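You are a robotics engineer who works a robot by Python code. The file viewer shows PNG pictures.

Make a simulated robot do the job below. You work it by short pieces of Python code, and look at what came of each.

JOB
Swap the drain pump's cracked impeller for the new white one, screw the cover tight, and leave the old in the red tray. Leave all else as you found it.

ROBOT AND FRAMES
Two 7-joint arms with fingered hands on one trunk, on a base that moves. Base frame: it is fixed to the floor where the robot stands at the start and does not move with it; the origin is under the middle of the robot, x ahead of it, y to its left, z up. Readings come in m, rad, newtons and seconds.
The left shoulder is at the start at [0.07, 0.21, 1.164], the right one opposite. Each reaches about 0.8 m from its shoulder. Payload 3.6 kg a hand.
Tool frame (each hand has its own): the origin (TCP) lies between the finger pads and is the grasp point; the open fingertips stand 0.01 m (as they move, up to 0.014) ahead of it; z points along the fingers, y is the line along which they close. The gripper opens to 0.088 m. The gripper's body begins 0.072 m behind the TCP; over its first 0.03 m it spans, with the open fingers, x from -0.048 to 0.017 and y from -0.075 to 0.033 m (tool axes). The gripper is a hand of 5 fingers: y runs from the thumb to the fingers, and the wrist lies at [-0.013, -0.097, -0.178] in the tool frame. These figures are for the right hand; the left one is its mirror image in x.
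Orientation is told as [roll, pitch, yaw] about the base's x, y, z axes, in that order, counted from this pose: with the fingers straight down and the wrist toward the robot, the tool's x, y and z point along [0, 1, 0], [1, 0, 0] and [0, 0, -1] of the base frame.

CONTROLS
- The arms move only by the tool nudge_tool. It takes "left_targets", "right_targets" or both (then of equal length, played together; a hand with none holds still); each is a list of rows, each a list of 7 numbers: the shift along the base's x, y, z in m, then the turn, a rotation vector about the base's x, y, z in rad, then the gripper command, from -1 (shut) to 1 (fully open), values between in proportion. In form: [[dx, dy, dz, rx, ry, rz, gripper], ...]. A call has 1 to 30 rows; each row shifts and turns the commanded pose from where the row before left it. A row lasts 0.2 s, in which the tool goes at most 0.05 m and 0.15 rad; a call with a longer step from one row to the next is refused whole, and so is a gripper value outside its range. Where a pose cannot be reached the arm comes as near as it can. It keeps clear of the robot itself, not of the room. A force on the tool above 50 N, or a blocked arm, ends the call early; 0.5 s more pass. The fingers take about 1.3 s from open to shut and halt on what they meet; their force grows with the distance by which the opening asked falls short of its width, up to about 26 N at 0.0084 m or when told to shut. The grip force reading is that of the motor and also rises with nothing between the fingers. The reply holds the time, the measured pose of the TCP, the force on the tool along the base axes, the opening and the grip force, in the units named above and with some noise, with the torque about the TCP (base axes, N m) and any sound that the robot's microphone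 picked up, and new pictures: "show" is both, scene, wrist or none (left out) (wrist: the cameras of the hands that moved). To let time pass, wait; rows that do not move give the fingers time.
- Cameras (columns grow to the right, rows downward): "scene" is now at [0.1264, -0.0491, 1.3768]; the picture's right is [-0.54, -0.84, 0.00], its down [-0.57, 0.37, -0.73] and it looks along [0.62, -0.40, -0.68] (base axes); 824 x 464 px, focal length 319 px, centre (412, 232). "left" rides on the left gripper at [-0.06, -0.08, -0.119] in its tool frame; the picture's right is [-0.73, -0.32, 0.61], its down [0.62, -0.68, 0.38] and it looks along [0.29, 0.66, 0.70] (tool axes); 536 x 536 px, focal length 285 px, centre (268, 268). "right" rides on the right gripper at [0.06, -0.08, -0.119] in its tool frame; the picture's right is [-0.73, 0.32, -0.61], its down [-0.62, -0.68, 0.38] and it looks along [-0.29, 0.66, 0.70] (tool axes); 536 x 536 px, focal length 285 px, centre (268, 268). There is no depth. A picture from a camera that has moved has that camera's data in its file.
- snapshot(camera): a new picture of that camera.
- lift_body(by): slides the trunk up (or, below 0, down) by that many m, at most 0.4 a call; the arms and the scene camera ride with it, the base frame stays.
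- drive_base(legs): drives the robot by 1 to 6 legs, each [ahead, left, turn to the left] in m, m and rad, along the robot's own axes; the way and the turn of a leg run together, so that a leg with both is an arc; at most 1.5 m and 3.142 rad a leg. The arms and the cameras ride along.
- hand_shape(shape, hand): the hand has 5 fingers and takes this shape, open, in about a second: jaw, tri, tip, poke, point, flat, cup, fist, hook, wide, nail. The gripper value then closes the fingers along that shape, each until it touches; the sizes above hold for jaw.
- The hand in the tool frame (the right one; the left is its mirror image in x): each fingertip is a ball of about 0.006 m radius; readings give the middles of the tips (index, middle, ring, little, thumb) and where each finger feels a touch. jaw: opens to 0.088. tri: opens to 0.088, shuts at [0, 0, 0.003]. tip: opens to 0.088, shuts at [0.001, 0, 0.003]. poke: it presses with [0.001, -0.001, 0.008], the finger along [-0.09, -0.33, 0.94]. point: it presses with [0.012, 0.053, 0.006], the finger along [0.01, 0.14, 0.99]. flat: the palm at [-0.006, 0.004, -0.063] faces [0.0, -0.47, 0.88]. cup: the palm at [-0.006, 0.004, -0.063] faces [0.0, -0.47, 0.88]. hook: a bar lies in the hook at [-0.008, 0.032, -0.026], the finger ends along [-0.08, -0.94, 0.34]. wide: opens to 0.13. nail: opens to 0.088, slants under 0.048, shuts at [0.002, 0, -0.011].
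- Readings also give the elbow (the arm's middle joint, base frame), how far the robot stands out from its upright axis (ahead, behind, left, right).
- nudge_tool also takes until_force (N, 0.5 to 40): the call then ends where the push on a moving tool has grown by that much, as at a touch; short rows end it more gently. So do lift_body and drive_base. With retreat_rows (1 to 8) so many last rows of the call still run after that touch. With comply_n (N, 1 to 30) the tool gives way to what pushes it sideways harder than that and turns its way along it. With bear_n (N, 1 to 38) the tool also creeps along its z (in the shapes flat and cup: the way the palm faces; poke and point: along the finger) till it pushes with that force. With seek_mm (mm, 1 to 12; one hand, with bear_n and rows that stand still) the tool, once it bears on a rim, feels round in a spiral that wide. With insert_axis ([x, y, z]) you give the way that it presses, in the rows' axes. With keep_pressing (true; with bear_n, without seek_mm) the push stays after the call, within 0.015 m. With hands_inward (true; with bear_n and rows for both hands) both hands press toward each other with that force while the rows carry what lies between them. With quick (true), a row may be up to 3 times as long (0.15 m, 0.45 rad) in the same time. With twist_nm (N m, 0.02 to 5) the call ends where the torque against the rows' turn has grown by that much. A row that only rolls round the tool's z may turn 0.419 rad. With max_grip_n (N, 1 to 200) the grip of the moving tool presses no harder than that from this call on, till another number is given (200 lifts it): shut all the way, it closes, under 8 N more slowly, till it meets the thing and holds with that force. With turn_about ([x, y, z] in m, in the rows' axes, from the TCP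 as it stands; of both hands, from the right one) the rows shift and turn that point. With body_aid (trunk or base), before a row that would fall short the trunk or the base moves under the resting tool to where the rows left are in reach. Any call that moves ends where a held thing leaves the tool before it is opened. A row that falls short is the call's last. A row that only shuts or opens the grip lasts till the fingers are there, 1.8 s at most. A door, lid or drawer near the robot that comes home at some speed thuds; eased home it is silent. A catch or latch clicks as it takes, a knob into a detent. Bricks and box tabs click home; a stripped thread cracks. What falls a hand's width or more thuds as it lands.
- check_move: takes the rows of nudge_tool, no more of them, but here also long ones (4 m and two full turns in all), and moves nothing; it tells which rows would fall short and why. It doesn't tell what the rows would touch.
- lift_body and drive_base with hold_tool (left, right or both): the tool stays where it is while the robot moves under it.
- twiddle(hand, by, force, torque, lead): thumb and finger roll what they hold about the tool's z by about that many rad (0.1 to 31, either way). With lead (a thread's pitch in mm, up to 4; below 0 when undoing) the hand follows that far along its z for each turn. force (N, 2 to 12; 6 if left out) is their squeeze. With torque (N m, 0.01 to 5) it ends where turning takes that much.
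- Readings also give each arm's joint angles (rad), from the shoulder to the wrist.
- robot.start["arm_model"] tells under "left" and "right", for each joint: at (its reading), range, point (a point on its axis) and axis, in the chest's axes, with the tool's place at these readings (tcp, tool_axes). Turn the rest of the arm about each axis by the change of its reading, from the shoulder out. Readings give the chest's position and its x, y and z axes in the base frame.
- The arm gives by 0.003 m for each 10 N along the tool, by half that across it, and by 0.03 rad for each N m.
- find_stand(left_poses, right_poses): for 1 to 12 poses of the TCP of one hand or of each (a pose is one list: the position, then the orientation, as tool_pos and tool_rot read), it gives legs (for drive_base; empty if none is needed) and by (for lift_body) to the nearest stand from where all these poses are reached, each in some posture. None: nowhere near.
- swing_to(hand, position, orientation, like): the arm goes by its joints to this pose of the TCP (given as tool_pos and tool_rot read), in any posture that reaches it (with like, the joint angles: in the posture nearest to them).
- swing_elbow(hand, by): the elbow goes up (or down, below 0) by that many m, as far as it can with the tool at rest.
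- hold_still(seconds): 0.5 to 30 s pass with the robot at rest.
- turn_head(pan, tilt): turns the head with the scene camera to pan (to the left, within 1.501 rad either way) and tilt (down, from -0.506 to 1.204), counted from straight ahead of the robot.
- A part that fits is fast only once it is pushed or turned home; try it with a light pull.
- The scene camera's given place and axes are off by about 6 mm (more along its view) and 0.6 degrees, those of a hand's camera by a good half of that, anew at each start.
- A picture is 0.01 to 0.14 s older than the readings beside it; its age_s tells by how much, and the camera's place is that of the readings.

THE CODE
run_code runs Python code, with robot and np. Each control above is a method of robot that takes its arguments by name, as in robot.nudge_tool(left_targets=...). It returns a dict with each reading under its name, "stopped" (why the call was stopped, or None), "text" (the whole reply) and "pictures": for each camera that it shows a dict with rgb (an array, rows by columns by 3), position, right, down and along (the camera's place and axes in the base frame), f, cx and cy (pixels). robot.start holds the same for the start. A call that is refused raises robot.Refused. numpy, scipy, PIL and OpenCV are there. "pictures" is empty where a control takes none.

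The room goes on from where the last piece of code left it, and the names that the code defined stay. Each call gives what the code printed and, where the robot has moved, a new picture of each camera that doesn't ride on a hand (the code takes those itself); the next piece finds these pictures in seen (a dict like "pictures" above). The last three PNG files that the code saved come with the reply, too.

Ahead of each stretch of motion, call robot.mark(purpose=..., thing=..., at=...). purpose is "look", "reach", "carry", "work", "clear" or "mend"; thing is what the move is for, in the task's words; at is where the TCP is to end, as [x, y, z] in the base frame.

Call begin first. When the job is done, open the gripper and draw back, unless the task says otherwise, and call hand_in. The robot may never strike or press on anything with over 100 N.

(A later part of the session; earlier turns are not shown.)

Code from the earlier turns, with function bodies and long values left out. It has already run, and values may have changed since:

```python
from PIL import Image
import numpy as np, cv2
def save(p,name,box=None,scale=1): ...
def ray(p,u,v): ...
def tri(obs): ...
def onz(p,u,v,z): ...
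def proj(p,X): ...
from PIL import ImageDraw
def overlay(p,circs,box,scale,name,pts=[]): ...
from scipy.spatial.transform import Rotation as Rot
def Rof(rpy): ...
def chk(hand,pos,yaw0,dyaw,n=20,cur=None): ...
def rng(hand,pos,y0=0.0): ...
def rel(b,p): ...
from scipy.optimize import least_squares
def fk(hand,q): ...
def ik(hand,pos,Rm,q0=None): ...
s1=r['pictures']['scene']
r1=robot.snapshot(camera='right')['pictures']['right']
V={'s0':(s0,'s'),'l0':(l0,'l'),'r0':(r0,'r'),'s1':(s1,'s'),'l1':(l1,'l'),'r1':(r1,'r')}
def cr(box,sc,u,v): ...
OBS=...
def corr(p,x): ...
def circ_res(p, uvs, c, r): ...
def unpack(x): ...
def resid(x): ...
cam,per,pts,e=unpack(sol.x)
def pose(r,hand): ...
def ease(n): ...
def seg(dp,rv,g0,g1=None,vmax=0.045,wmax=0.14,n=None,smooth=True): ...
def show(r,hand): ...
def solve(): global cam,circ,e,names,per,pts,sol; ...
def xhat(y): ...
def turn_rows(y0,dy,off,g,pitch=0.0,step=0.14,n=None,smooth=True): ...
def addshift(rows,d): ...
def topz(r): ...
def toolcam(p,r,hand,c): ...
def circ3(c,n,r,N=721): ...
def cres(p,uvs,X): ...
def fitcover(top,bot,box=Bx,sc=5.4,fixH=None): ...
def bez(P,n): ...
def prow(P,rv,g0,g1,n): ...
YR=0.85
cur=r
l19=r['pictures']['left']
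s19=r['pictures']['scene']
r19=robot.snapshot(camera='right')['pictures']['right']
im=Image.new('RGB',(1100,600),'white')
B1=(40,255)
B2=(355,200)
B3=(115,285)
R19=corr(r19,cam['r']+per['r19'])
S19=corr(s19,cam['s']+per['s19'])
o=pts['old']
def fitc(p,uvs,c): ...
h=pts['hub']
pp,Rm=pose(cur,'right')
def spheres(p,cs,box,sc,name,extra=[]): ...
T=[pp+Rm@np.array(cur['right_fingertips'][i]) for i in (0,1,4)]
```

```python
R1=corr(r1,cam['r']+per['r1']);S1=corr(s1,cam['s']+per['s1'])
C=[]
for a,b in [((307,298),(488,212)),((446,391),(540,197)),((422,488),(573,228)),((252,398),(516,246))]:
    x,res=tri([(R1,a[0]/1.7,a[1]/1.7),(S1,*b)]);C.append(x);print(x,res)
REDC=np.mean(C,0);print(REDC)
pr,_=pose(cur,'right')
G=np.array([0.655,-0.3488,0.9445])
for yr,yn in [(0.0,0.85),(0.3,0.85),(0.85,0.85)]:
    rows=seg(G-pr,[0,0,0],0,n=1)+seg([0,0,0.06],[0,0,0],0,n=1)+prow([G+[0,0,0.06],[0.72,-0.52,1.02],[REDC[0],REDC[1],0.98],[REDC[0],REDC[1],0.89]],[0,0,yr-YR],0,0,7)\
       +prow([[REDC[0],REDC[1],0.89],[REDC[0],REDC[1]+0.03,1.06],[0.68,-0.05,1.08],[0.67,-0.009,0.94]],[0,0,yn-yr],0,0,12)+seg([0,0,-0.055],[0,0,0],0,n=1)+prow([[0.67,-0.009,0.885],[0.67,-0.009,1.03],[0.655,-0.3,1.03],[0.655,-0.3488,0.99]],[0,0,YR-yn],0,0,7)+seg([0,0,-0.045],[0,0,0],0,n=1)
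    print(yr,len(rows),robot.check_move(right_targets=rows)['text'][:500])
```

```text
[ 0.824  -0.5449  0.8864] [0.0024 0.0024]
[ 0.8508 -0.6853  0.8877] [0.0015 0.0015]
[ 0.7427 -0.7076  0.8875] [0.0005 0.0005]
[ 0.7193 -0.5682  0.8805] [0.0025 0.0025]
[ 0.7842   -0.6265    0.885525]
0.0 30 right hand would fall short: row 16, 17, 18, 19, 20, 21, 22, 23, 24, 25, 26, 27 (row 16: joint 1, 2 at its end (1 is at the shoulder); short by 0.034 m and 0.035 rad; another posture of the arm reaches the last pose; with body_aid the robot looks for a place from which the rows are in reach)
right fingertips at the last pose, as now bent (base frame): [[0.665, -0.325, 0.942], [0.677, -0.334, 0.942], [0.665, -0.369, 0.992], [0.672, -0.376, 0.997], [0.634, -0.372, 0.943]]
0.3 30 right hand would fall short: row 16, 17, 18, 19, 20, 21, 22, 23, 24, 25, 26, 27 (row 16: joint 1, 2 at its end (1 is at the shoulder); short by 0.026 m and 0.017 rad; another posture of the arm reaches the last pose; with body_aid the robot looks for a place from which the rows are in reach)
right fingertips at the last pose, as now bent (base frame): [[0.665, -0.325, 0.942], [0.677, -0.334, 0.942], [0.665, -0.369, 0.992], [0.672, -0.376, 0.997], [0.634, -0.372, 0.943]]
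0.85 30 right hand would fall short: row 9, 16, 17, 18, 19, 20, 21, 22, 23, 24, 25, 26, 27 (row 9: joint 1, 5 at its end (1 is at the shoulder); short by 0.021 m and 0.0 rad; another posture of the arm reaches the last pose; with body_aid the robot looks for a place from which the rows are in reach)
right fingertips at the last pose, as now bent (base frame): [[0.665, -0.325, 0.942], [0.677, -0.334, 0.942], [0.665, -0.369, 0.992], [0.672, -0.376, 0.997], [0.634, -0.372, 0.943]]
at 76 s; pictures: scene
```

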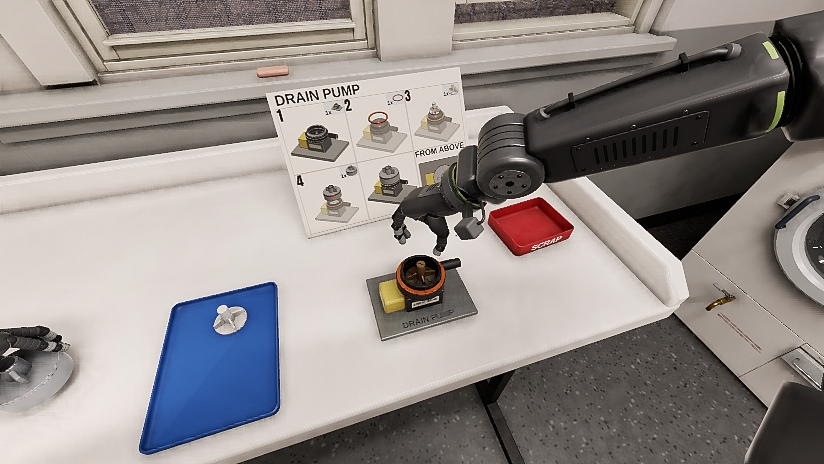

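```python
robot.mark(purpose='reach',thing='cracked impeller',at=[0.655,-0.3488,0.9445])
d=G-pr
rows=[[d[0]*0.5,d[1]*0.5,d[2]*0.2,-0.001,-0.003,0,-0.12],[d[0]*0.5,d[1]*0.5,d[2]*0.3,-0.001,-0.003,0,-0.27],[0,0,d[2]*0.27,0,0,0,-0.27],[0,0,d[2]*0.15,0,0,0,-0.27],[0,0,d[2]*0.08,0,0,0,-0.27],[0,0,0,0,0,0,-0.27]]
rows=[[float(v) for v in x] for x in rows]
r=robot.nudge_tool(right_targets=rows,show='both'); show(r,'right'); print(r['right_fingertips'])
cur=r; r20=r['pictures']['right']; s20=r['pictures']['scene']
pp,Rm=pose(cur,'right')
HUBO=np.array([0.6558,-0.3495,0.954])
spheres(corr(r20,cam['r']),[],(130,250,340,440),5,'a.png',[(circ3(HUBO,[0,0,1],0.008,40),'red'),(circ3(HUBO-[0,0,0.036],[0,0,1],0.008,40),'green')])
save(s20,'b.png',(380,225,470,305),11)
```

```text
t 77.4 stop: None
  tool_pos [0.6545, -0.3496, 0.9454]
  tool_rot [-0.008, 0.002, 0.848]
  force [0.1, 0.3, 1.0]
  torque [-0.02, -0.01, 0.0]
  width 0.0308
  gripper_force 0.0
  joint angles [-0.967, 2.429, 0.702, 2.145, 1.22, -0.41, 0.763]
  | left_touch: [[-0.0036, 0.0403, -0.005], [0.0102, 0.0427, 0.0042], [0.0226, 0.0415, 0.0016], -, [0.001, -0.0398, -0.0068]]
  | right joints allow a turn about the tool's z of: [0.873, 0.0]
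[[0.0076, 0.0216, 0.0033], [-0.0082, 0.0218, 0.0023], [-0.0213, -0.0059, -0.0459], [-0.0308, -0.007, -0.0514], [-0.0004, -0.0232, 0.0026]]
at 77 s; pictures: scene, a.png, b.png
```

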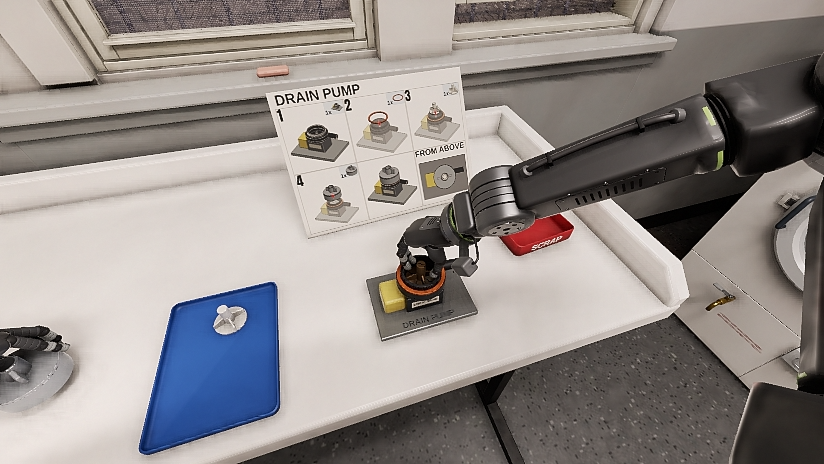

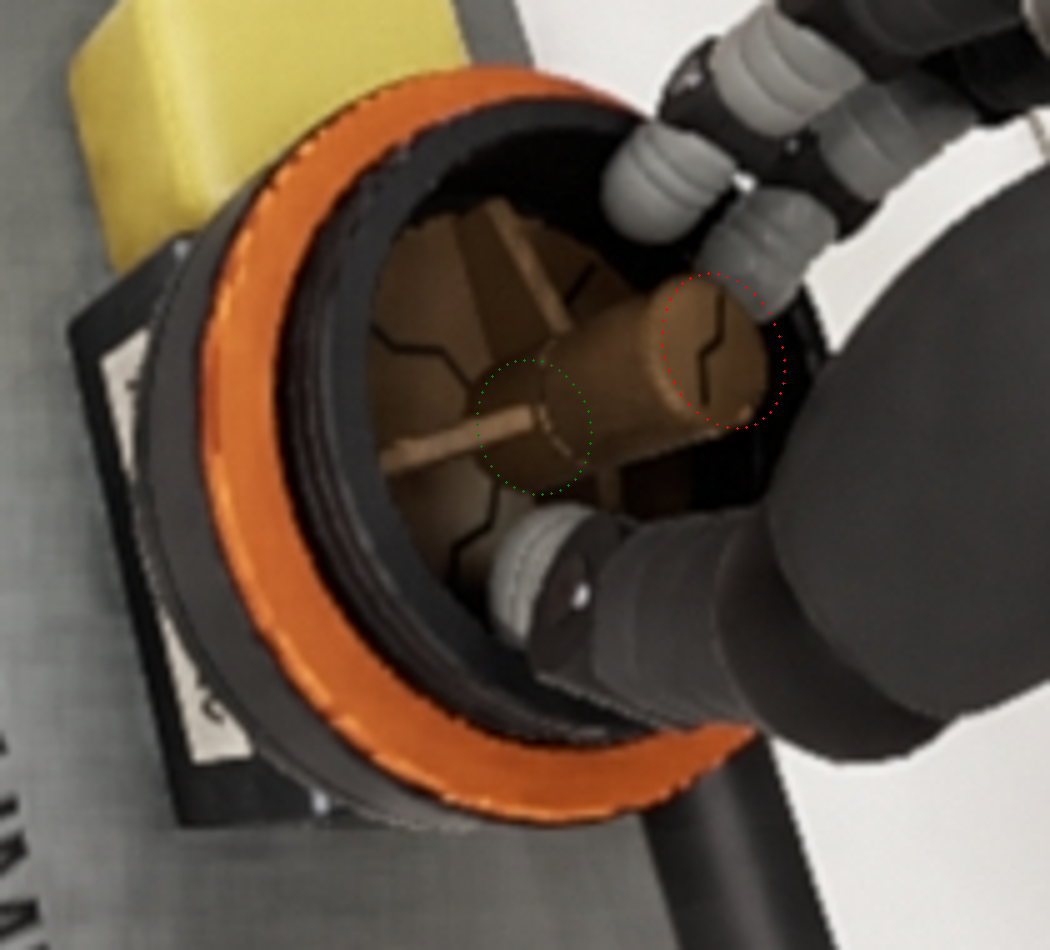

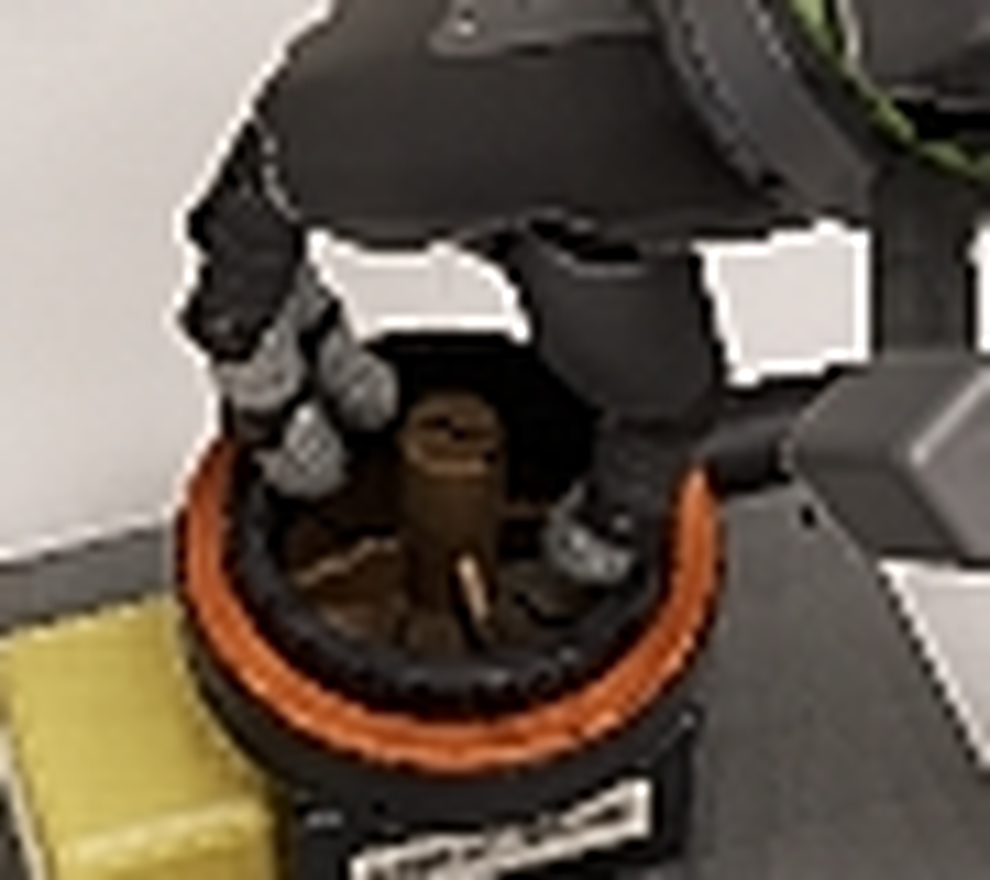

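```python
r=robot.nudge_tool(right_targets=[[0,0,-0.001,0,0,0,-0.35],[0,0,0,0,0,0,-1],[0,0,0,0,0,0,-1],[0,0,0,0,0,0,-1]],show='wrist'); show(r,'right'); print(r['right_fingertips'])
cur=r; r21=r['pictures']['right']; grip_old=r
spheres(corr(r21,cam['r']),[],(130,250,340,440),5,'a.png',[(circ3(HUBO,[0,0,1],0.008,40),'red'),(circ3(HUBO-[0,0,0.036],[0,0,1],0.008,40),'green')])
```

```text
t 79.8 stop: None
  tool_pos [0.6558, -0.351, 0.9436]
  tool_rot [-0.009, 0.0, 0.848]
  force [3.6, -0.9, 0.7]
  torque [0.05, -0.1, -0.03]
  width 0.0078
  gripper_force 25.6
  joint angles [-0.97, 2.424, 0.702, 2.145, 1.206, -0.412, 0.768]
  | left_mean force: [-0.01, -0.16, -0.85]
  | left_touch: [[-0.0043, 0.0409, -0.005], [0.009, 0.043, 0.0039], [0.0229, 0.0406, 0.0006], -, [0.0025, -0.0403, -0.0072]]
  | right_mean force: [1.49, 0.62, -0.01]
  | right_touch: [[0.0081, 0.0063, 0.0026], [-0.003, 0.0075, 0.0062], -, -, [0.0014, -0.0071, 0.0012]]
  | right joints allow a turn about the tool's z of: [0.873, 0.0]
[[0.0097, 0.0083, 0.0025], [-0.0062, 0.0108, 0.0029], [-0.0208, -0.0052, -0.0543], [-0.0306, -0.0064, -0.0582], [0.0014, -0.0102, 0.0019]]
at 80 s; pictures: scene, a.png
```

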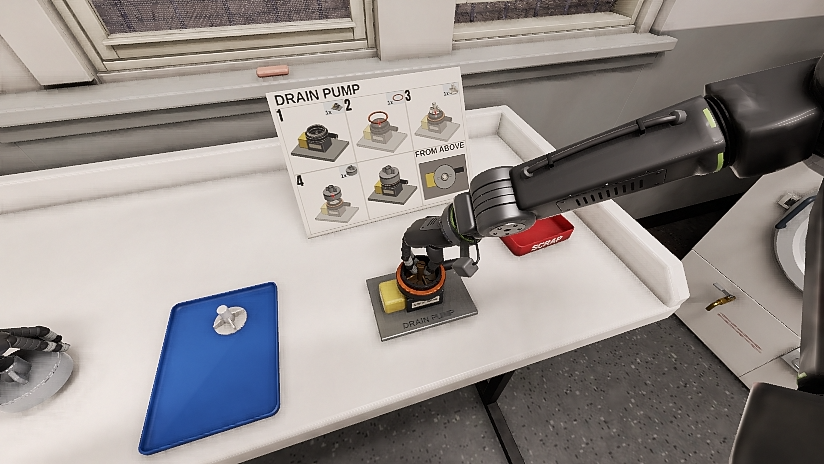

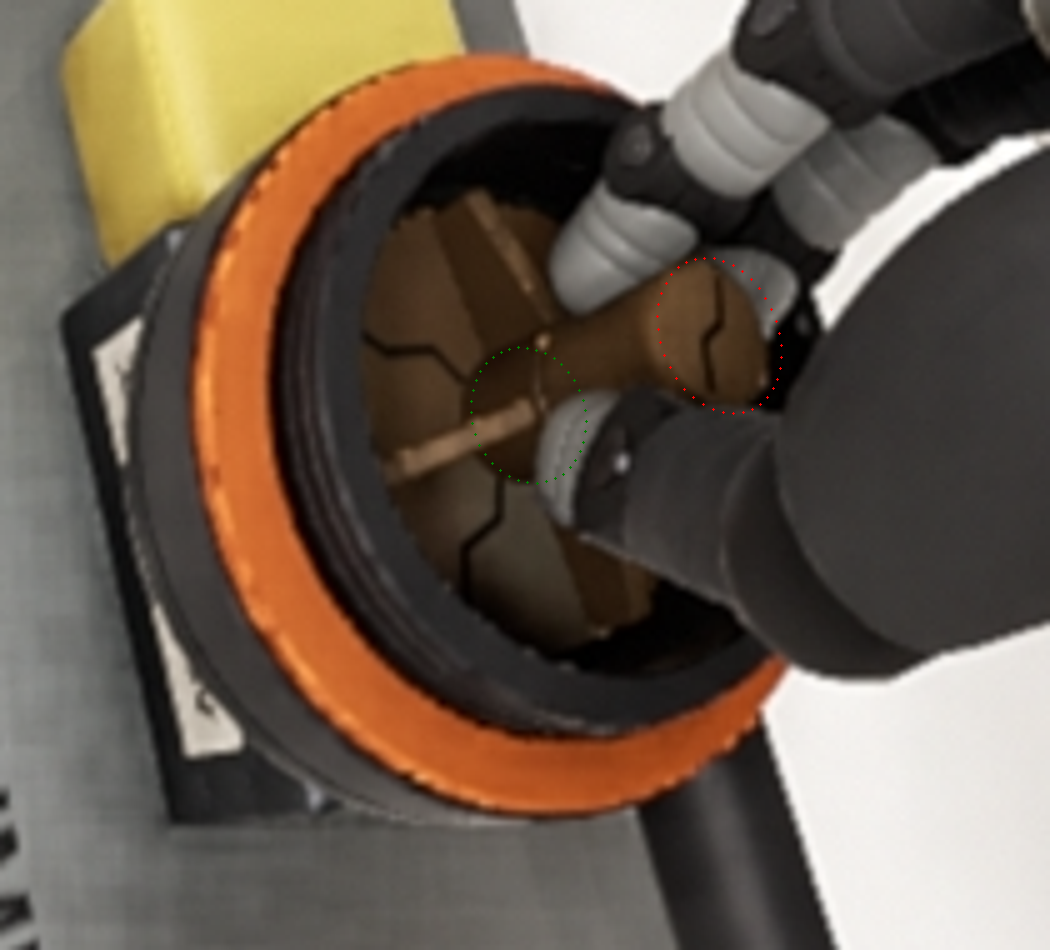

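```python
robot.mark(purpose='work',thing='pull the cracked impeller off its shaft',at=[0.656,-0.351,0.98])
r=robot.nudge_tool(right_targets=[[0.0004,-0.0001,0.003,0,0,0,-1]]+[[0,0,0.005,0,0,0,-1]]*7,until_force=25,show='both'); show(r,'right'); print(r['right_fingertips'])
cur=r; r22=r['pictures']['right']; s22=r['pictures']['scene']
save(r22,'a.png',(110,250,340,460),4.6)
save(s22,'b.png',(380,215,470,305),11)
```

```text
t 81.8 stop: stopped in row 8 (right hand): the held thing left the tool; the commanded pose is now the measured one
  tool_pos [0.6532, -0.3497, 0.971]
  tool_rot [-0.008, 0.002, 0.848]
  force [-0.2, -0.8, 1.3]
  torque [0.02, 0.0, 0.0]
  width 0.0002
  gripper_force 10.5
  joint angles [-0.871, 2.436, 0.679, 2.155, 1.377, -0.405, 0.661]
  | left_touch: [[-0.0052, 0.0412, -0.0038], [0.0101, 0.0427, 0.0042], [0.0241, 0.0416, 0.0013], -, [0.0008, -0.0398, -0.0076]]
  | right joints allow a turn about the tool's z of: [1.047, 0.0]
  | stopped in row 8 (right hand): the held thing left the tool; the commanded pose is now the measured one
[[0.0073, 0.0057, 0.0041], [-0.0069, 0.002, 0.0029], [-0.0212, -0.0065, -0.0462], [-0.0315, -0.0072, -0.0519], [0.0015, -0.0054, 0.0022]]
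at 82 s; pictures: scene, a.png, b.png
```

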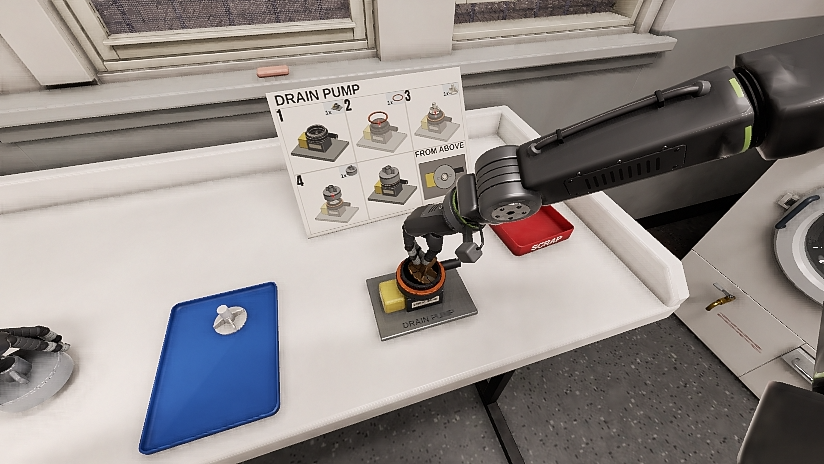

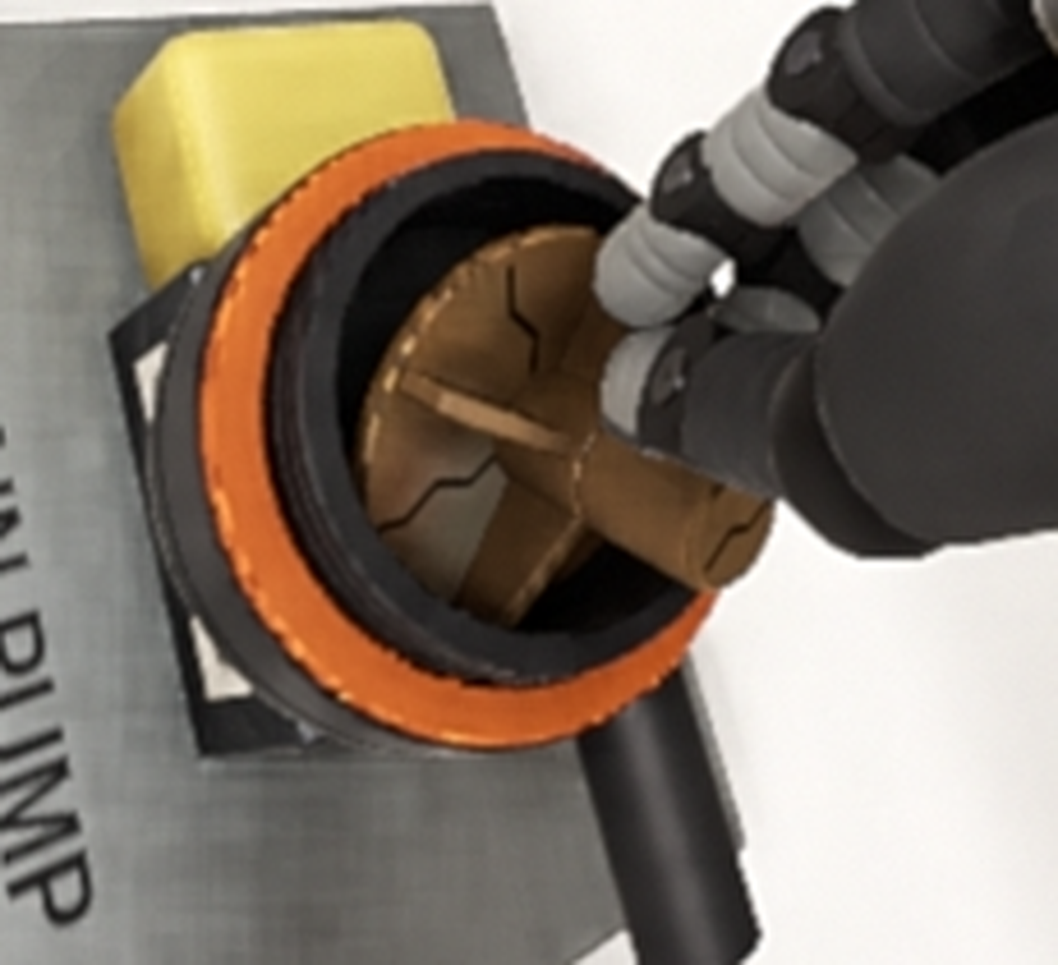

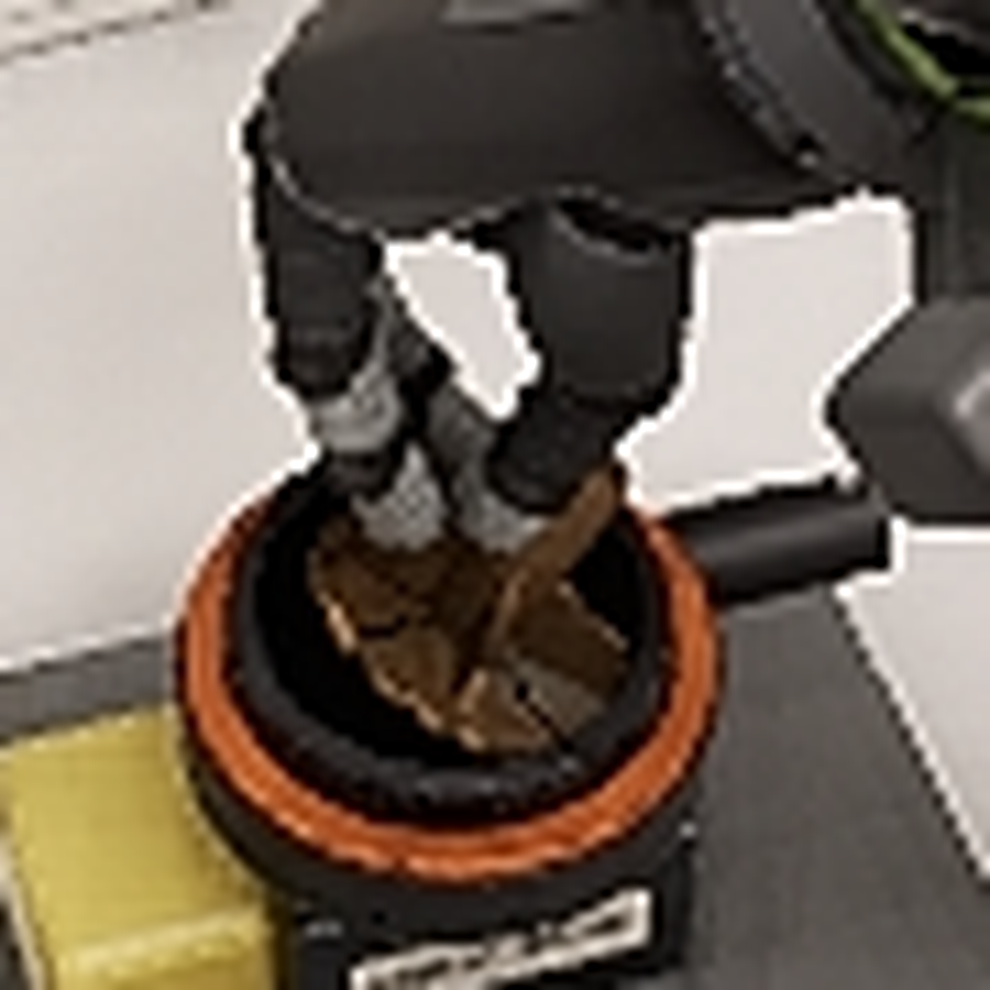

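```python
r22=robot.snapshot(camera='right')['pictures']['right']; s22=robot.snapshot(camera='scene')['pictures']['scene']
def bright(p,g=0.6): return (255*(np.array(p['rgb'])/255.)**g).astype(np.uint8)
save(bright(r22),'a.png',(170,275,300,405),8)
save(bright(s22),'b.png',(395,235,450,295),17)
print(r22['position'],s22['position'])
```

```text
[ 0.5555 -0.3694  1.0901] [ 0.3273 -0.2656  1.3699]
at 82 s; pictures: a.png, b.png
```

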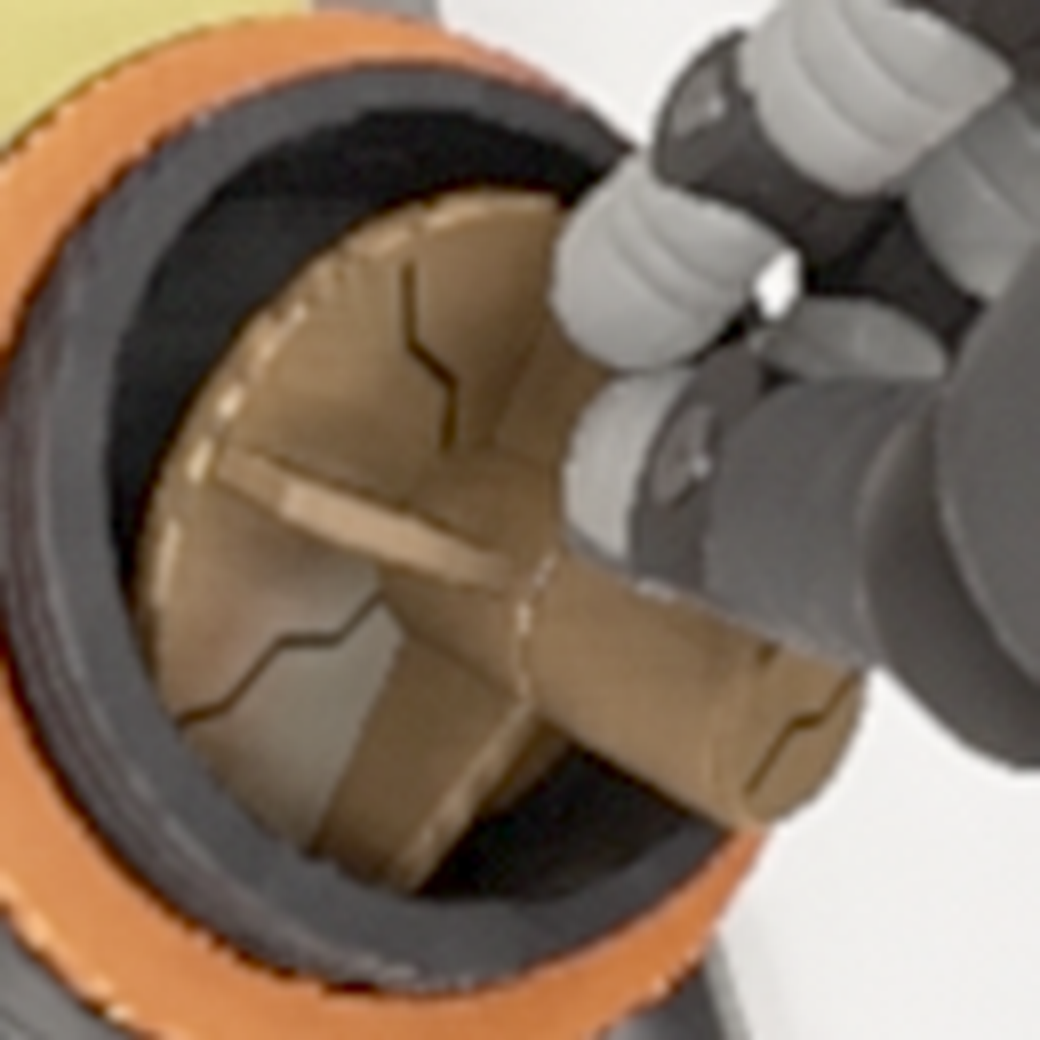

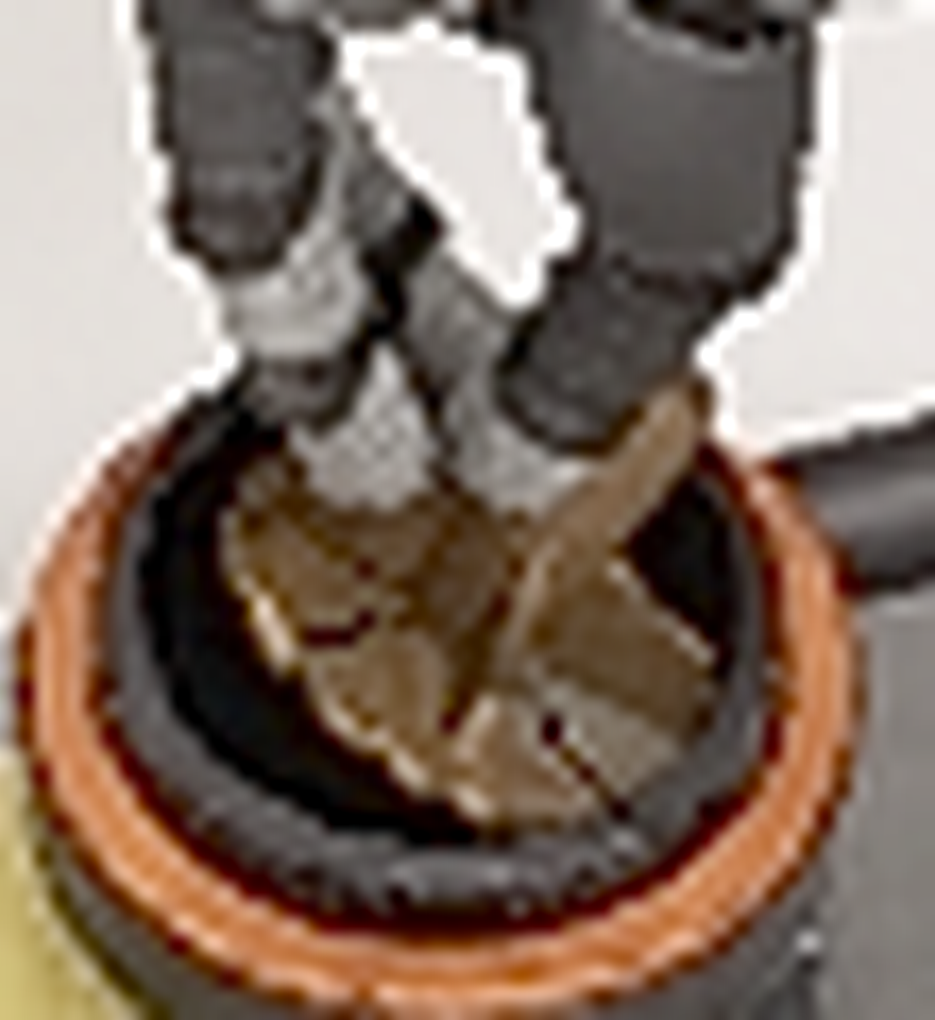

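```python
R22=corr(r22,cam['r']);S22=corr(s22,cam['s'])
Bq=(170,275)
def P_(box,sc,l): return np.array([cr(box,sc,*q) for q in l])
disc=P_(Bq,8,[(540,192),(470,189),(390,212),(300,275),(220,365),(160,470),(138,570),(570,742),(490,815)])
ring=P_(Bq,8,[(522,620),(528,690),(553,560)])
top=P_(Bq,8,[(722,700),(718,770),(760,827),(820,795),(862,710)])
base=P_(Bq,8,[(378,580),(400,635),(450,455)])
sd=P_((395,235),17,[(220,530),(245,610),(325,725),(415,795),(500,835),(240,460)])
def f(x):
    n=np.array([x[3],x[4],1.]);n/=np.linalg.norm(n);b=x[:3]
    return np.r_[cres(R22,disc,circ3(b-n*0.001,n,0.0276)),cres(R22,ring,circ3(b+n*0.014,n,0.008)),cres(R22,top,circ3(b+n*0.036,n,0.008)),cres(R22,base,circ3(b,n,0.008))*0.5,cres(S22,sd,circ3(b-n*0.001,n,0.0276))]
s_=least_squares(f,[0.656,-0.349,0.93,0,-0.6],x_scale=[.001]*3+[.03]*2)
x=s_.x;n=np.array([x[3],x[4],1.]);n/=np.linalg.norm(n);b=x[:3]
print(b,n,np.degrees(np.arccos(n[2])),s_.fun.round(1)); print('top',b+0.036*n,'grip',b+0.026*n)
ex=[(circ3(b,n,0.0276,80),'yellow'),(circ3(b+0.014*n,n,0.008,40),'green'),(circ3(b+0.036*n,n,0.008,40),'red'),(circ3(b,n,0.008,40),'blue')]
pp,Rm=pose(cur,'right');T=[pp+Rm@np.array(cur['right_fingertips'][i]) for i in (0,1,4)];print(T)
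spheres(R22,[(t,0.006) for t in T],(170,275,300,405),8,'a.png',ex)
spheres(S22,[(t,0.006) for t in T],(395,235,450,295),17,'b.png',ex)
```

```text
[ 0.65581598 -0.35262077  0.93294643] [ 0.12053005 -0.51805689  0.84681141] 32.133464093019896 [-0.8 -0.2  0.4  0.5  1.   1.7  1.1 -0.4 -0.4 -3.1 -0.6 -4.1  0.3 -0.3
  0.5  0.3 -0.5 -0.   0.7 -0.8  1.   1.2  1.8  1.9  1.9  0.5]
top [ 0.66015506 -0.37127082  0.96343164] grip [ 0.65894976 -0.36609025  0.95496353]
[array([ 0.65151503, -0.34062449,  0.96683034]), array([ 0.65971115, -0.35278379,  0.9681513 ]), array([ 0.64851336, -0.35277254,  0.96879887])]
at 82 s; pictures: a.png, b.png
```

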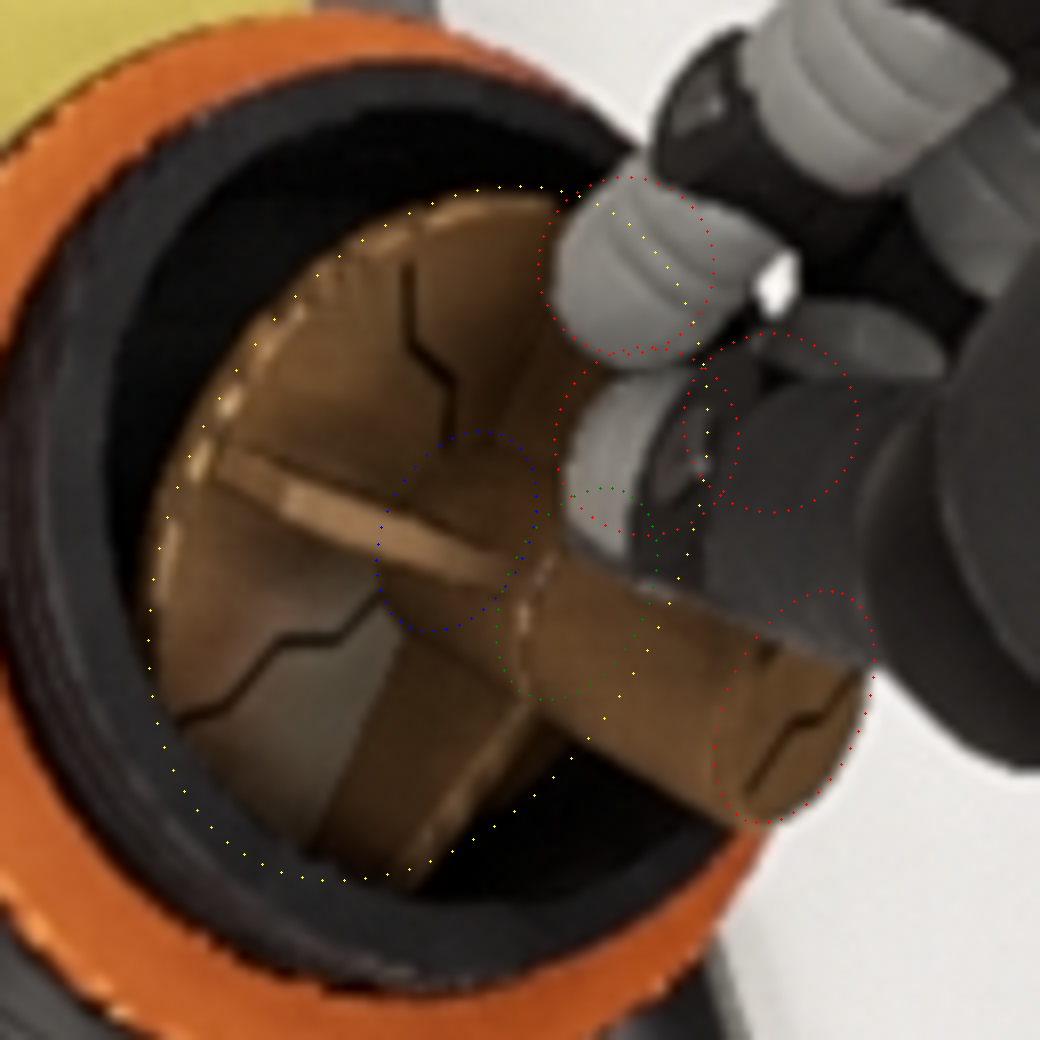

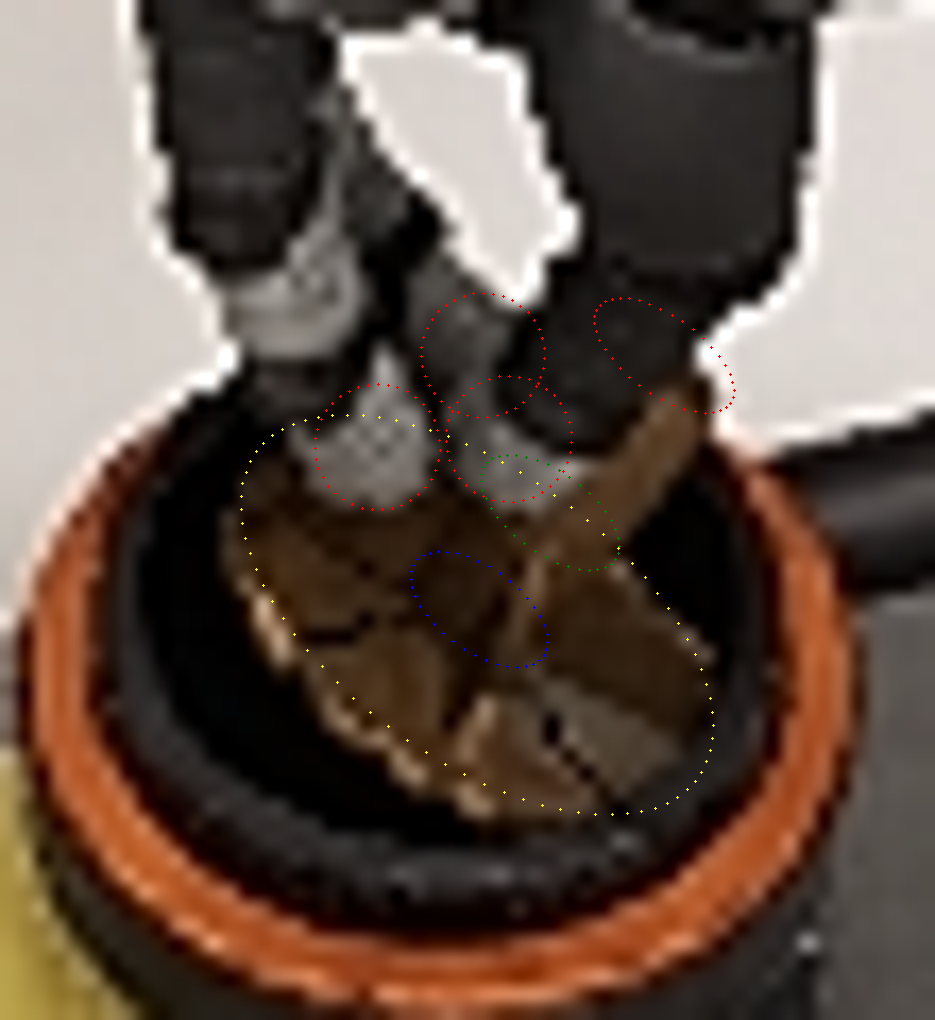

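```python
def tiltR(n,yaw):
    ax=np.cross([0,0,1.],n);a=np.arcsin(np.linalg.norm(ax));return Rot.from_rotvec(ax/np.linalg.norm(ax)*a).as_matrix()@Rof([0,0,yaw])
def rv_to(Rfrom,Rto): return Rot.from_matrix(Rto@Rfrom.T).as_rotvec()
nO,bO=n.copy(),b.copy()
pp,Rm=pose(cur,'right')
Rt=tiltR(nO,0.3); pre=bO+nO*0.062
rv=rv_to(Rm,Rt)
rows=prow([pp,pp+[0,0,0.02],pre+[0,0.004,0.008],pre],rv,-1,-1,8)
print(robot.check_move(right_targets=rows+seg(-nO*0.034,[0,0,0],-1,n=2)+seg([0,0,0.06],[0,0,0],-1,n=2))['text'])
print(pre,np.round(rows,3))
```

```text
every row is in reach
right fingertips at the last pose, as now bent (base frame): [[0.661, -0.358, 1.017], [0.664, -0.372, 1.01], [0.664, -0.411, 1.044], [0.667, -0.422, 1.044], [0.654, -0.368, 1.015]]
[ 0.66328884 -0.38474029  0.98544874] [[ 0.    -0.     0.004  0.043  0.024 -0.046 -1.   ]
 [ 0.001 -0.002  0.005  0.059  0.032 -0.063 -1.   ]
 [ 0.001 -0.005  0.005  0.072  0.039 -0.076 -1.   ]
 [ 0.002 -0.006  0.003  0.078  0.043 -0.083 -1.   ]
 [ 0.002 -0.007  0.002  0.078  0.043 -0.083 -1.   ]
 [ 0.002 -0.006  0.     0.072  0.039 -0.076 -1.   ]
 [ 0.001 -0.005 -0.001  0.059  0.032 -0.063 -1.   ]
 [ 0.001 -0.003 -0.003  0.043  0.024 -0.046 -1.   ]]
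at 82 s; pictures: scene
```

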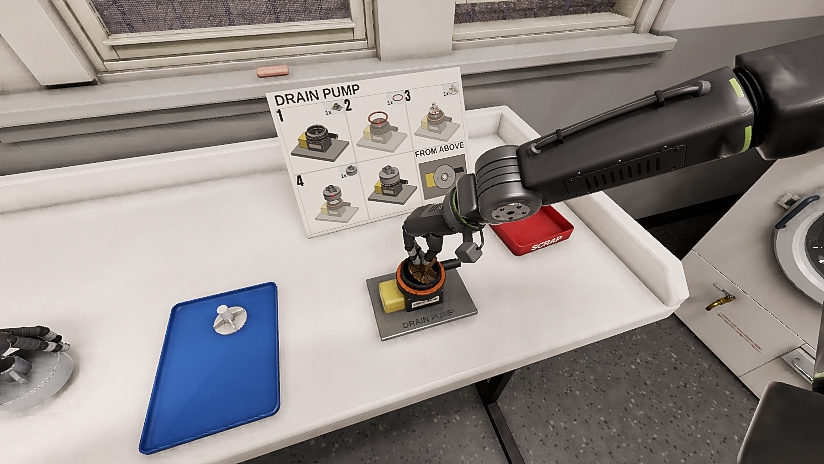

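```python
robot.mark(purpose='mend',thing='cracked impeller',at=[float(v) for v in bO+nO*0.028])
r=robot.nudge_tool(right_targets=rows); show(r,'right')
r=robot.hand_shape(shape='tip',hand='right'); show(r,'right'); print(r['right_fingertips'])
cur=r
r23=robot.snapshot(camera='right')['pictures']['right']; s23=robot.snapshot(camera='scene')['pictures']['scene']
def impmodel(b,n): return [(circ3(b,n,0.0276,80),'yellow'),(circ3(b+0.016*n,n,0.008,40),'green'),(circ3(b+0.036*n,n,0.008,40),'red'),(circ3(b,n,0.008,40),'blue')]
R23=corr(r23,cam['r']);S23=corr(s23,cam['s'])
c_=proj(R23,bO+0.015*nO);box=tuple(int(v) for v in (c_[0]-65,c_[1]-65,c_[0]+65,c_[1]+65));print(box)
spheres(dict(R23,rgb=bright(r23)),[],box,8,'a.png',impmodel(bO,nO))
spheres(dict(S23,rgb=bright(s23)),[],(395,235,450,295),17,'b.png',impmodel(bO,nO))
```

```text
t 83.9 stop: None
  tool_pos [0.6641, -0.3879, 0.9865]
  tool_rot [0.559, -0.033, 0.287]
  force [0.0, 0.5, -0.7]
  torque [0.0, 0.02, 0.0]
  width 0.0002
  gripper_force 26.3
  joint angles [-0.901, 2.124, 0.635, 2.14, 1.52, -0.257, 0.976]
  | left_touch: [[-0.0041, 0.0407, -0.0036], [0.0098, 0.0424, 0.0042], [0.023, 0.041, 0.001], -, [0.001, -0.0401, -0.0067]]
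  | right joints allow a turn about the tool's z of: [0.0, 0.0]
t 84.8 stop: None
  tool_pos [0.6641, -0.3878, 0.9865]
  tool_rot [0.559, -0.036, 0.288]
  force [0.3, 0.8, 0.2]
  torque [0.0, 0.01, -0.03]
  width 0.0799
  gripper_force 0.1
  joint angles [-0.901, 2.124, 0.635, 2.14, 1.518, -0.258, 0.976]
  | left_touch: [[-0.0053, 0.0407, -0.0042], [0.0086, 0.0423, 0.0042], [0.0229, 0.0405, 0.0001], -, [0.001, -0.0401, -0.0076]]
[[0.0014, 0.0461, 0.0026], [-0.0079, -0.0046, -0.0384], [-0.0214, -0.006, -0.049], [-0.0301, -0.0074, -0.0532], [-0.0008, -0.0456, 0.003]]
(148, 275, 278, 405)
at 85 s; pictures: scene, a.png, b.png
```

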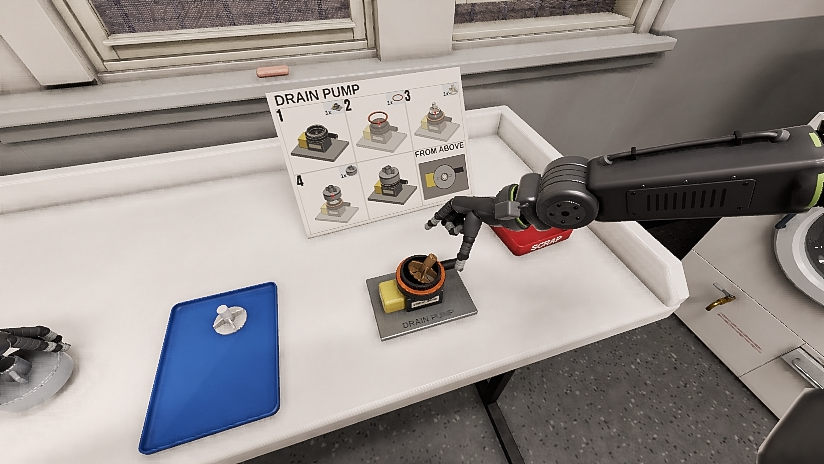

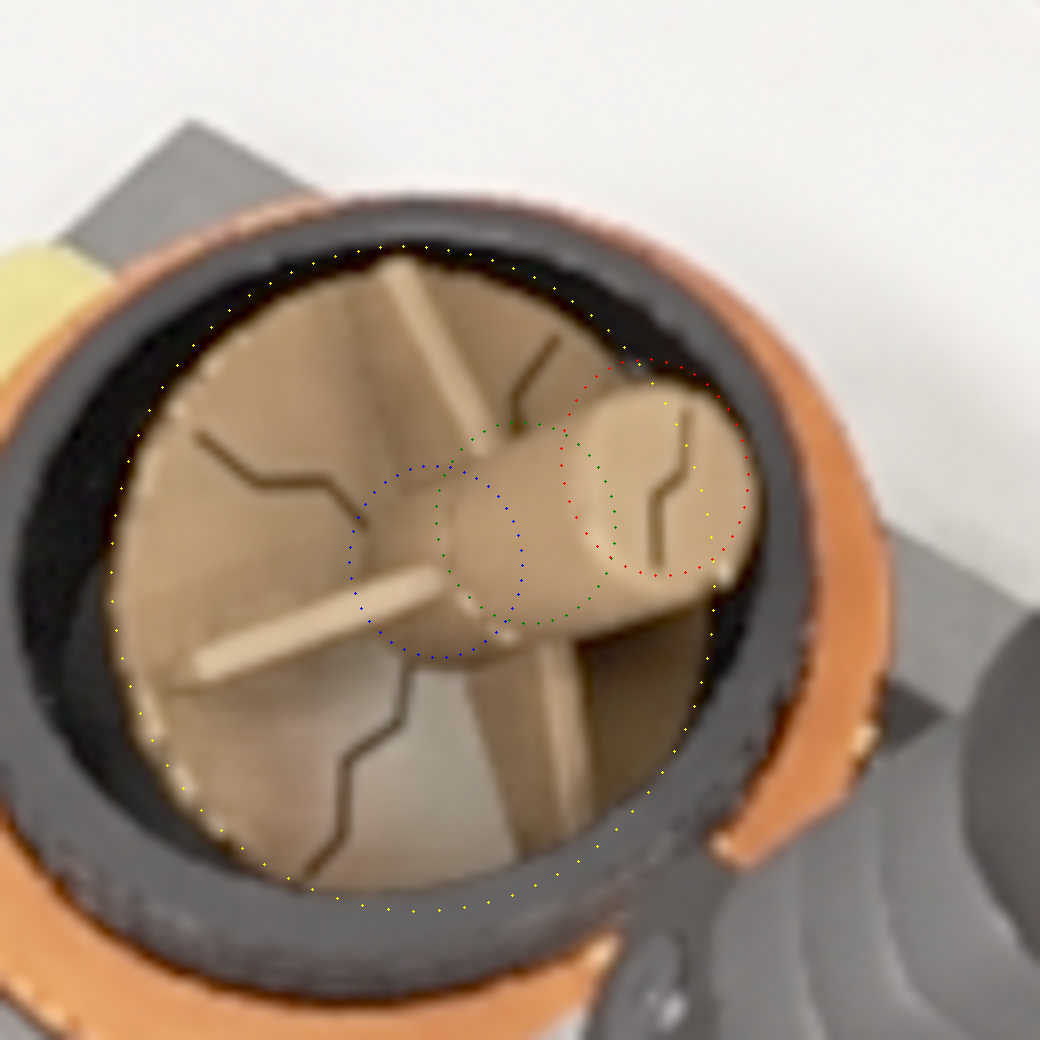

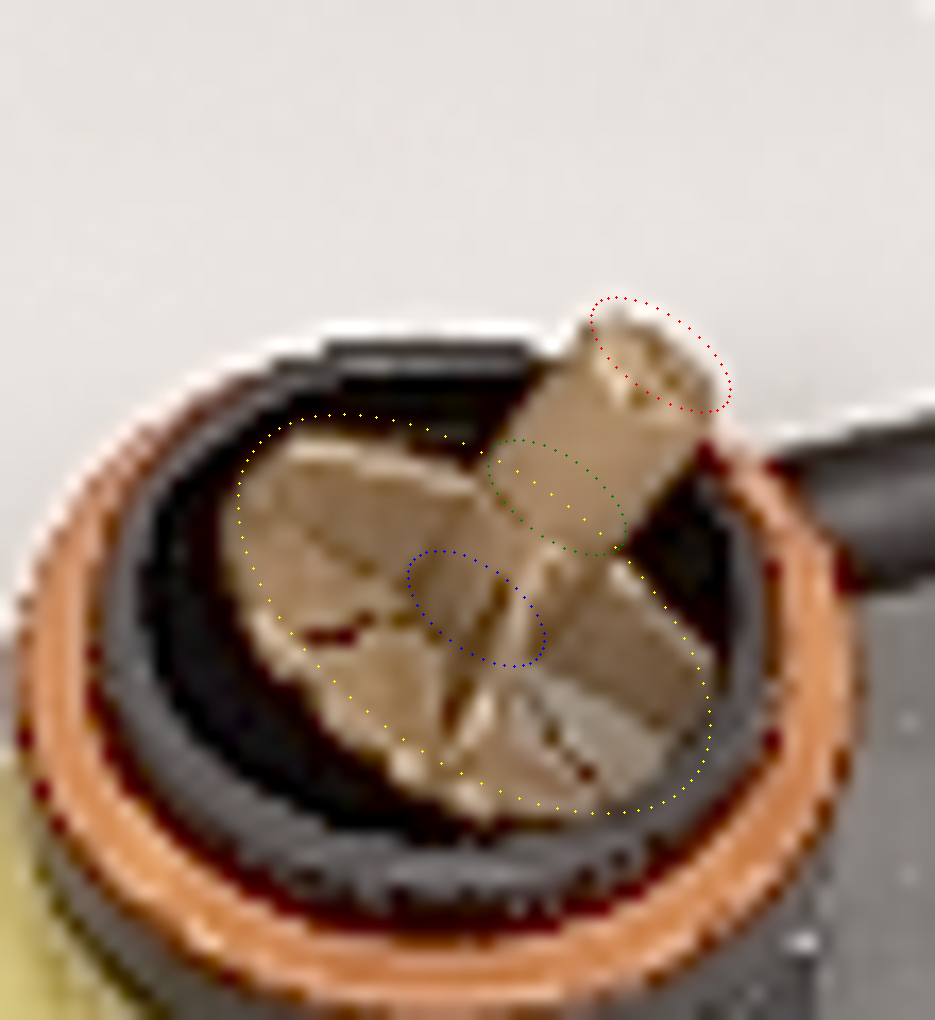

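```python
B23=(148,275)
d23=P_(B23,8,[(400,258),(300,280),(200,365),(135,470),(108,590),(125,710),(185,815),(480,278),(580,330),(703,610),(690,700)])
t23=P_(B23,8,[(575,470),(600,400),(660,381),(735,415),(762,500),(735,580),(670,592),(605,550)])
sd3=P_((395,235),17,[(220,530),(245,630),(325,725),(405,790),(480,825),(245,460),(300,430)])
def f(x):
    n=np.array([x[3],x[4],1.]);n/=np.linalg.norm(n);b=x[:3];rd,H,rh=x[5:8]
    return np.r_[cres(R22,disc,circ3(b-n*0.001,n,rd)),cres(R22,top,circ3(b+n*H,n,rh)),cres(R23,d23,circ3(b-n*0.001,n,rd)),cres(R23,t23,circ3(b+n*H,n,rh)),
       cres(S23,sd3,circ3(b-n*0.001,n,rd)),(proj(S23,b+n*H)-cr((395,235),17,648,372))*2,(rd-0.0272)/0.0005,(H-0.036)/0.001,(rh-0.0076)/0.0004]
s_=least_squares(f,np.r_[bO,nO[:2]/nO[2],0.0272,0.036,0.0076],x_scale=[.001]*3+[.03]*2+[.001]*3)
x=s_.x;nO=np.array([x[3],x[4],1.]);nO/=np.linalg.norm(nO);bO=x[:3];topO=bO+nO*x[6]
print(x.round(4),nO,topO,s_.fun.round(1))
pp,Rm=pose(cur,'right');print('in tool',Rm.T@(topO-pp),Rm.T@nO)
print('r23-only top',Rm.T@(ray(R23,*cr(B23,8,669,487))[0]+ray(R23,*cr(B23,8,669,487))[1]*np.linalg.norm(topO-R23['position'])-pp))
l23=robot.snapshot(camera='left')['pictures']['left']
im=Image.new('RGB',(1140,600),'white')
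for i,p_ in enumerate((l19,l23)): im.paste(Image.fromarray(np.array(p_['rgb'])).crop((185,240,375,440)).resize((570,600),Image.LANCZOS),(570*i,0))
im.save('a.png')
```

```text
[ 0.6561 -0.3525  0.9298  0.1571 -0.6235  0.028   0.0371  0.008 ] [ 0.13216128 -0.52444947  0.84112196] [ 0.66104245 -0.37192568  0.96099207] [ 0.3  0.3  0.3 -0.1 -0.1  0.1 -0.8  1.1  0.6 -0.1 -1.4 -0.6  0.5  0.5
  0.6  0.4 -1.  -0.5  0.4  0.8  0.5 -0.5 -0.4 -0.7 -0.7  0.3  0.2 -0.8
  0.2  0.4  1.7  0.6 -0.   0.5  1.   0.9  1.1  0.9  0.4  0.6  1.9 -1.1
  1.6  1.1  0.9]
in tool [9.08187881e-05 6.58132379e-04 3.01919861e-02] [-0.01191813  0.00804424 -0.99989662]
r23-only top [-0.00014369  0.0001594   0.03036059]
at 85 s; pictures: a.png
```

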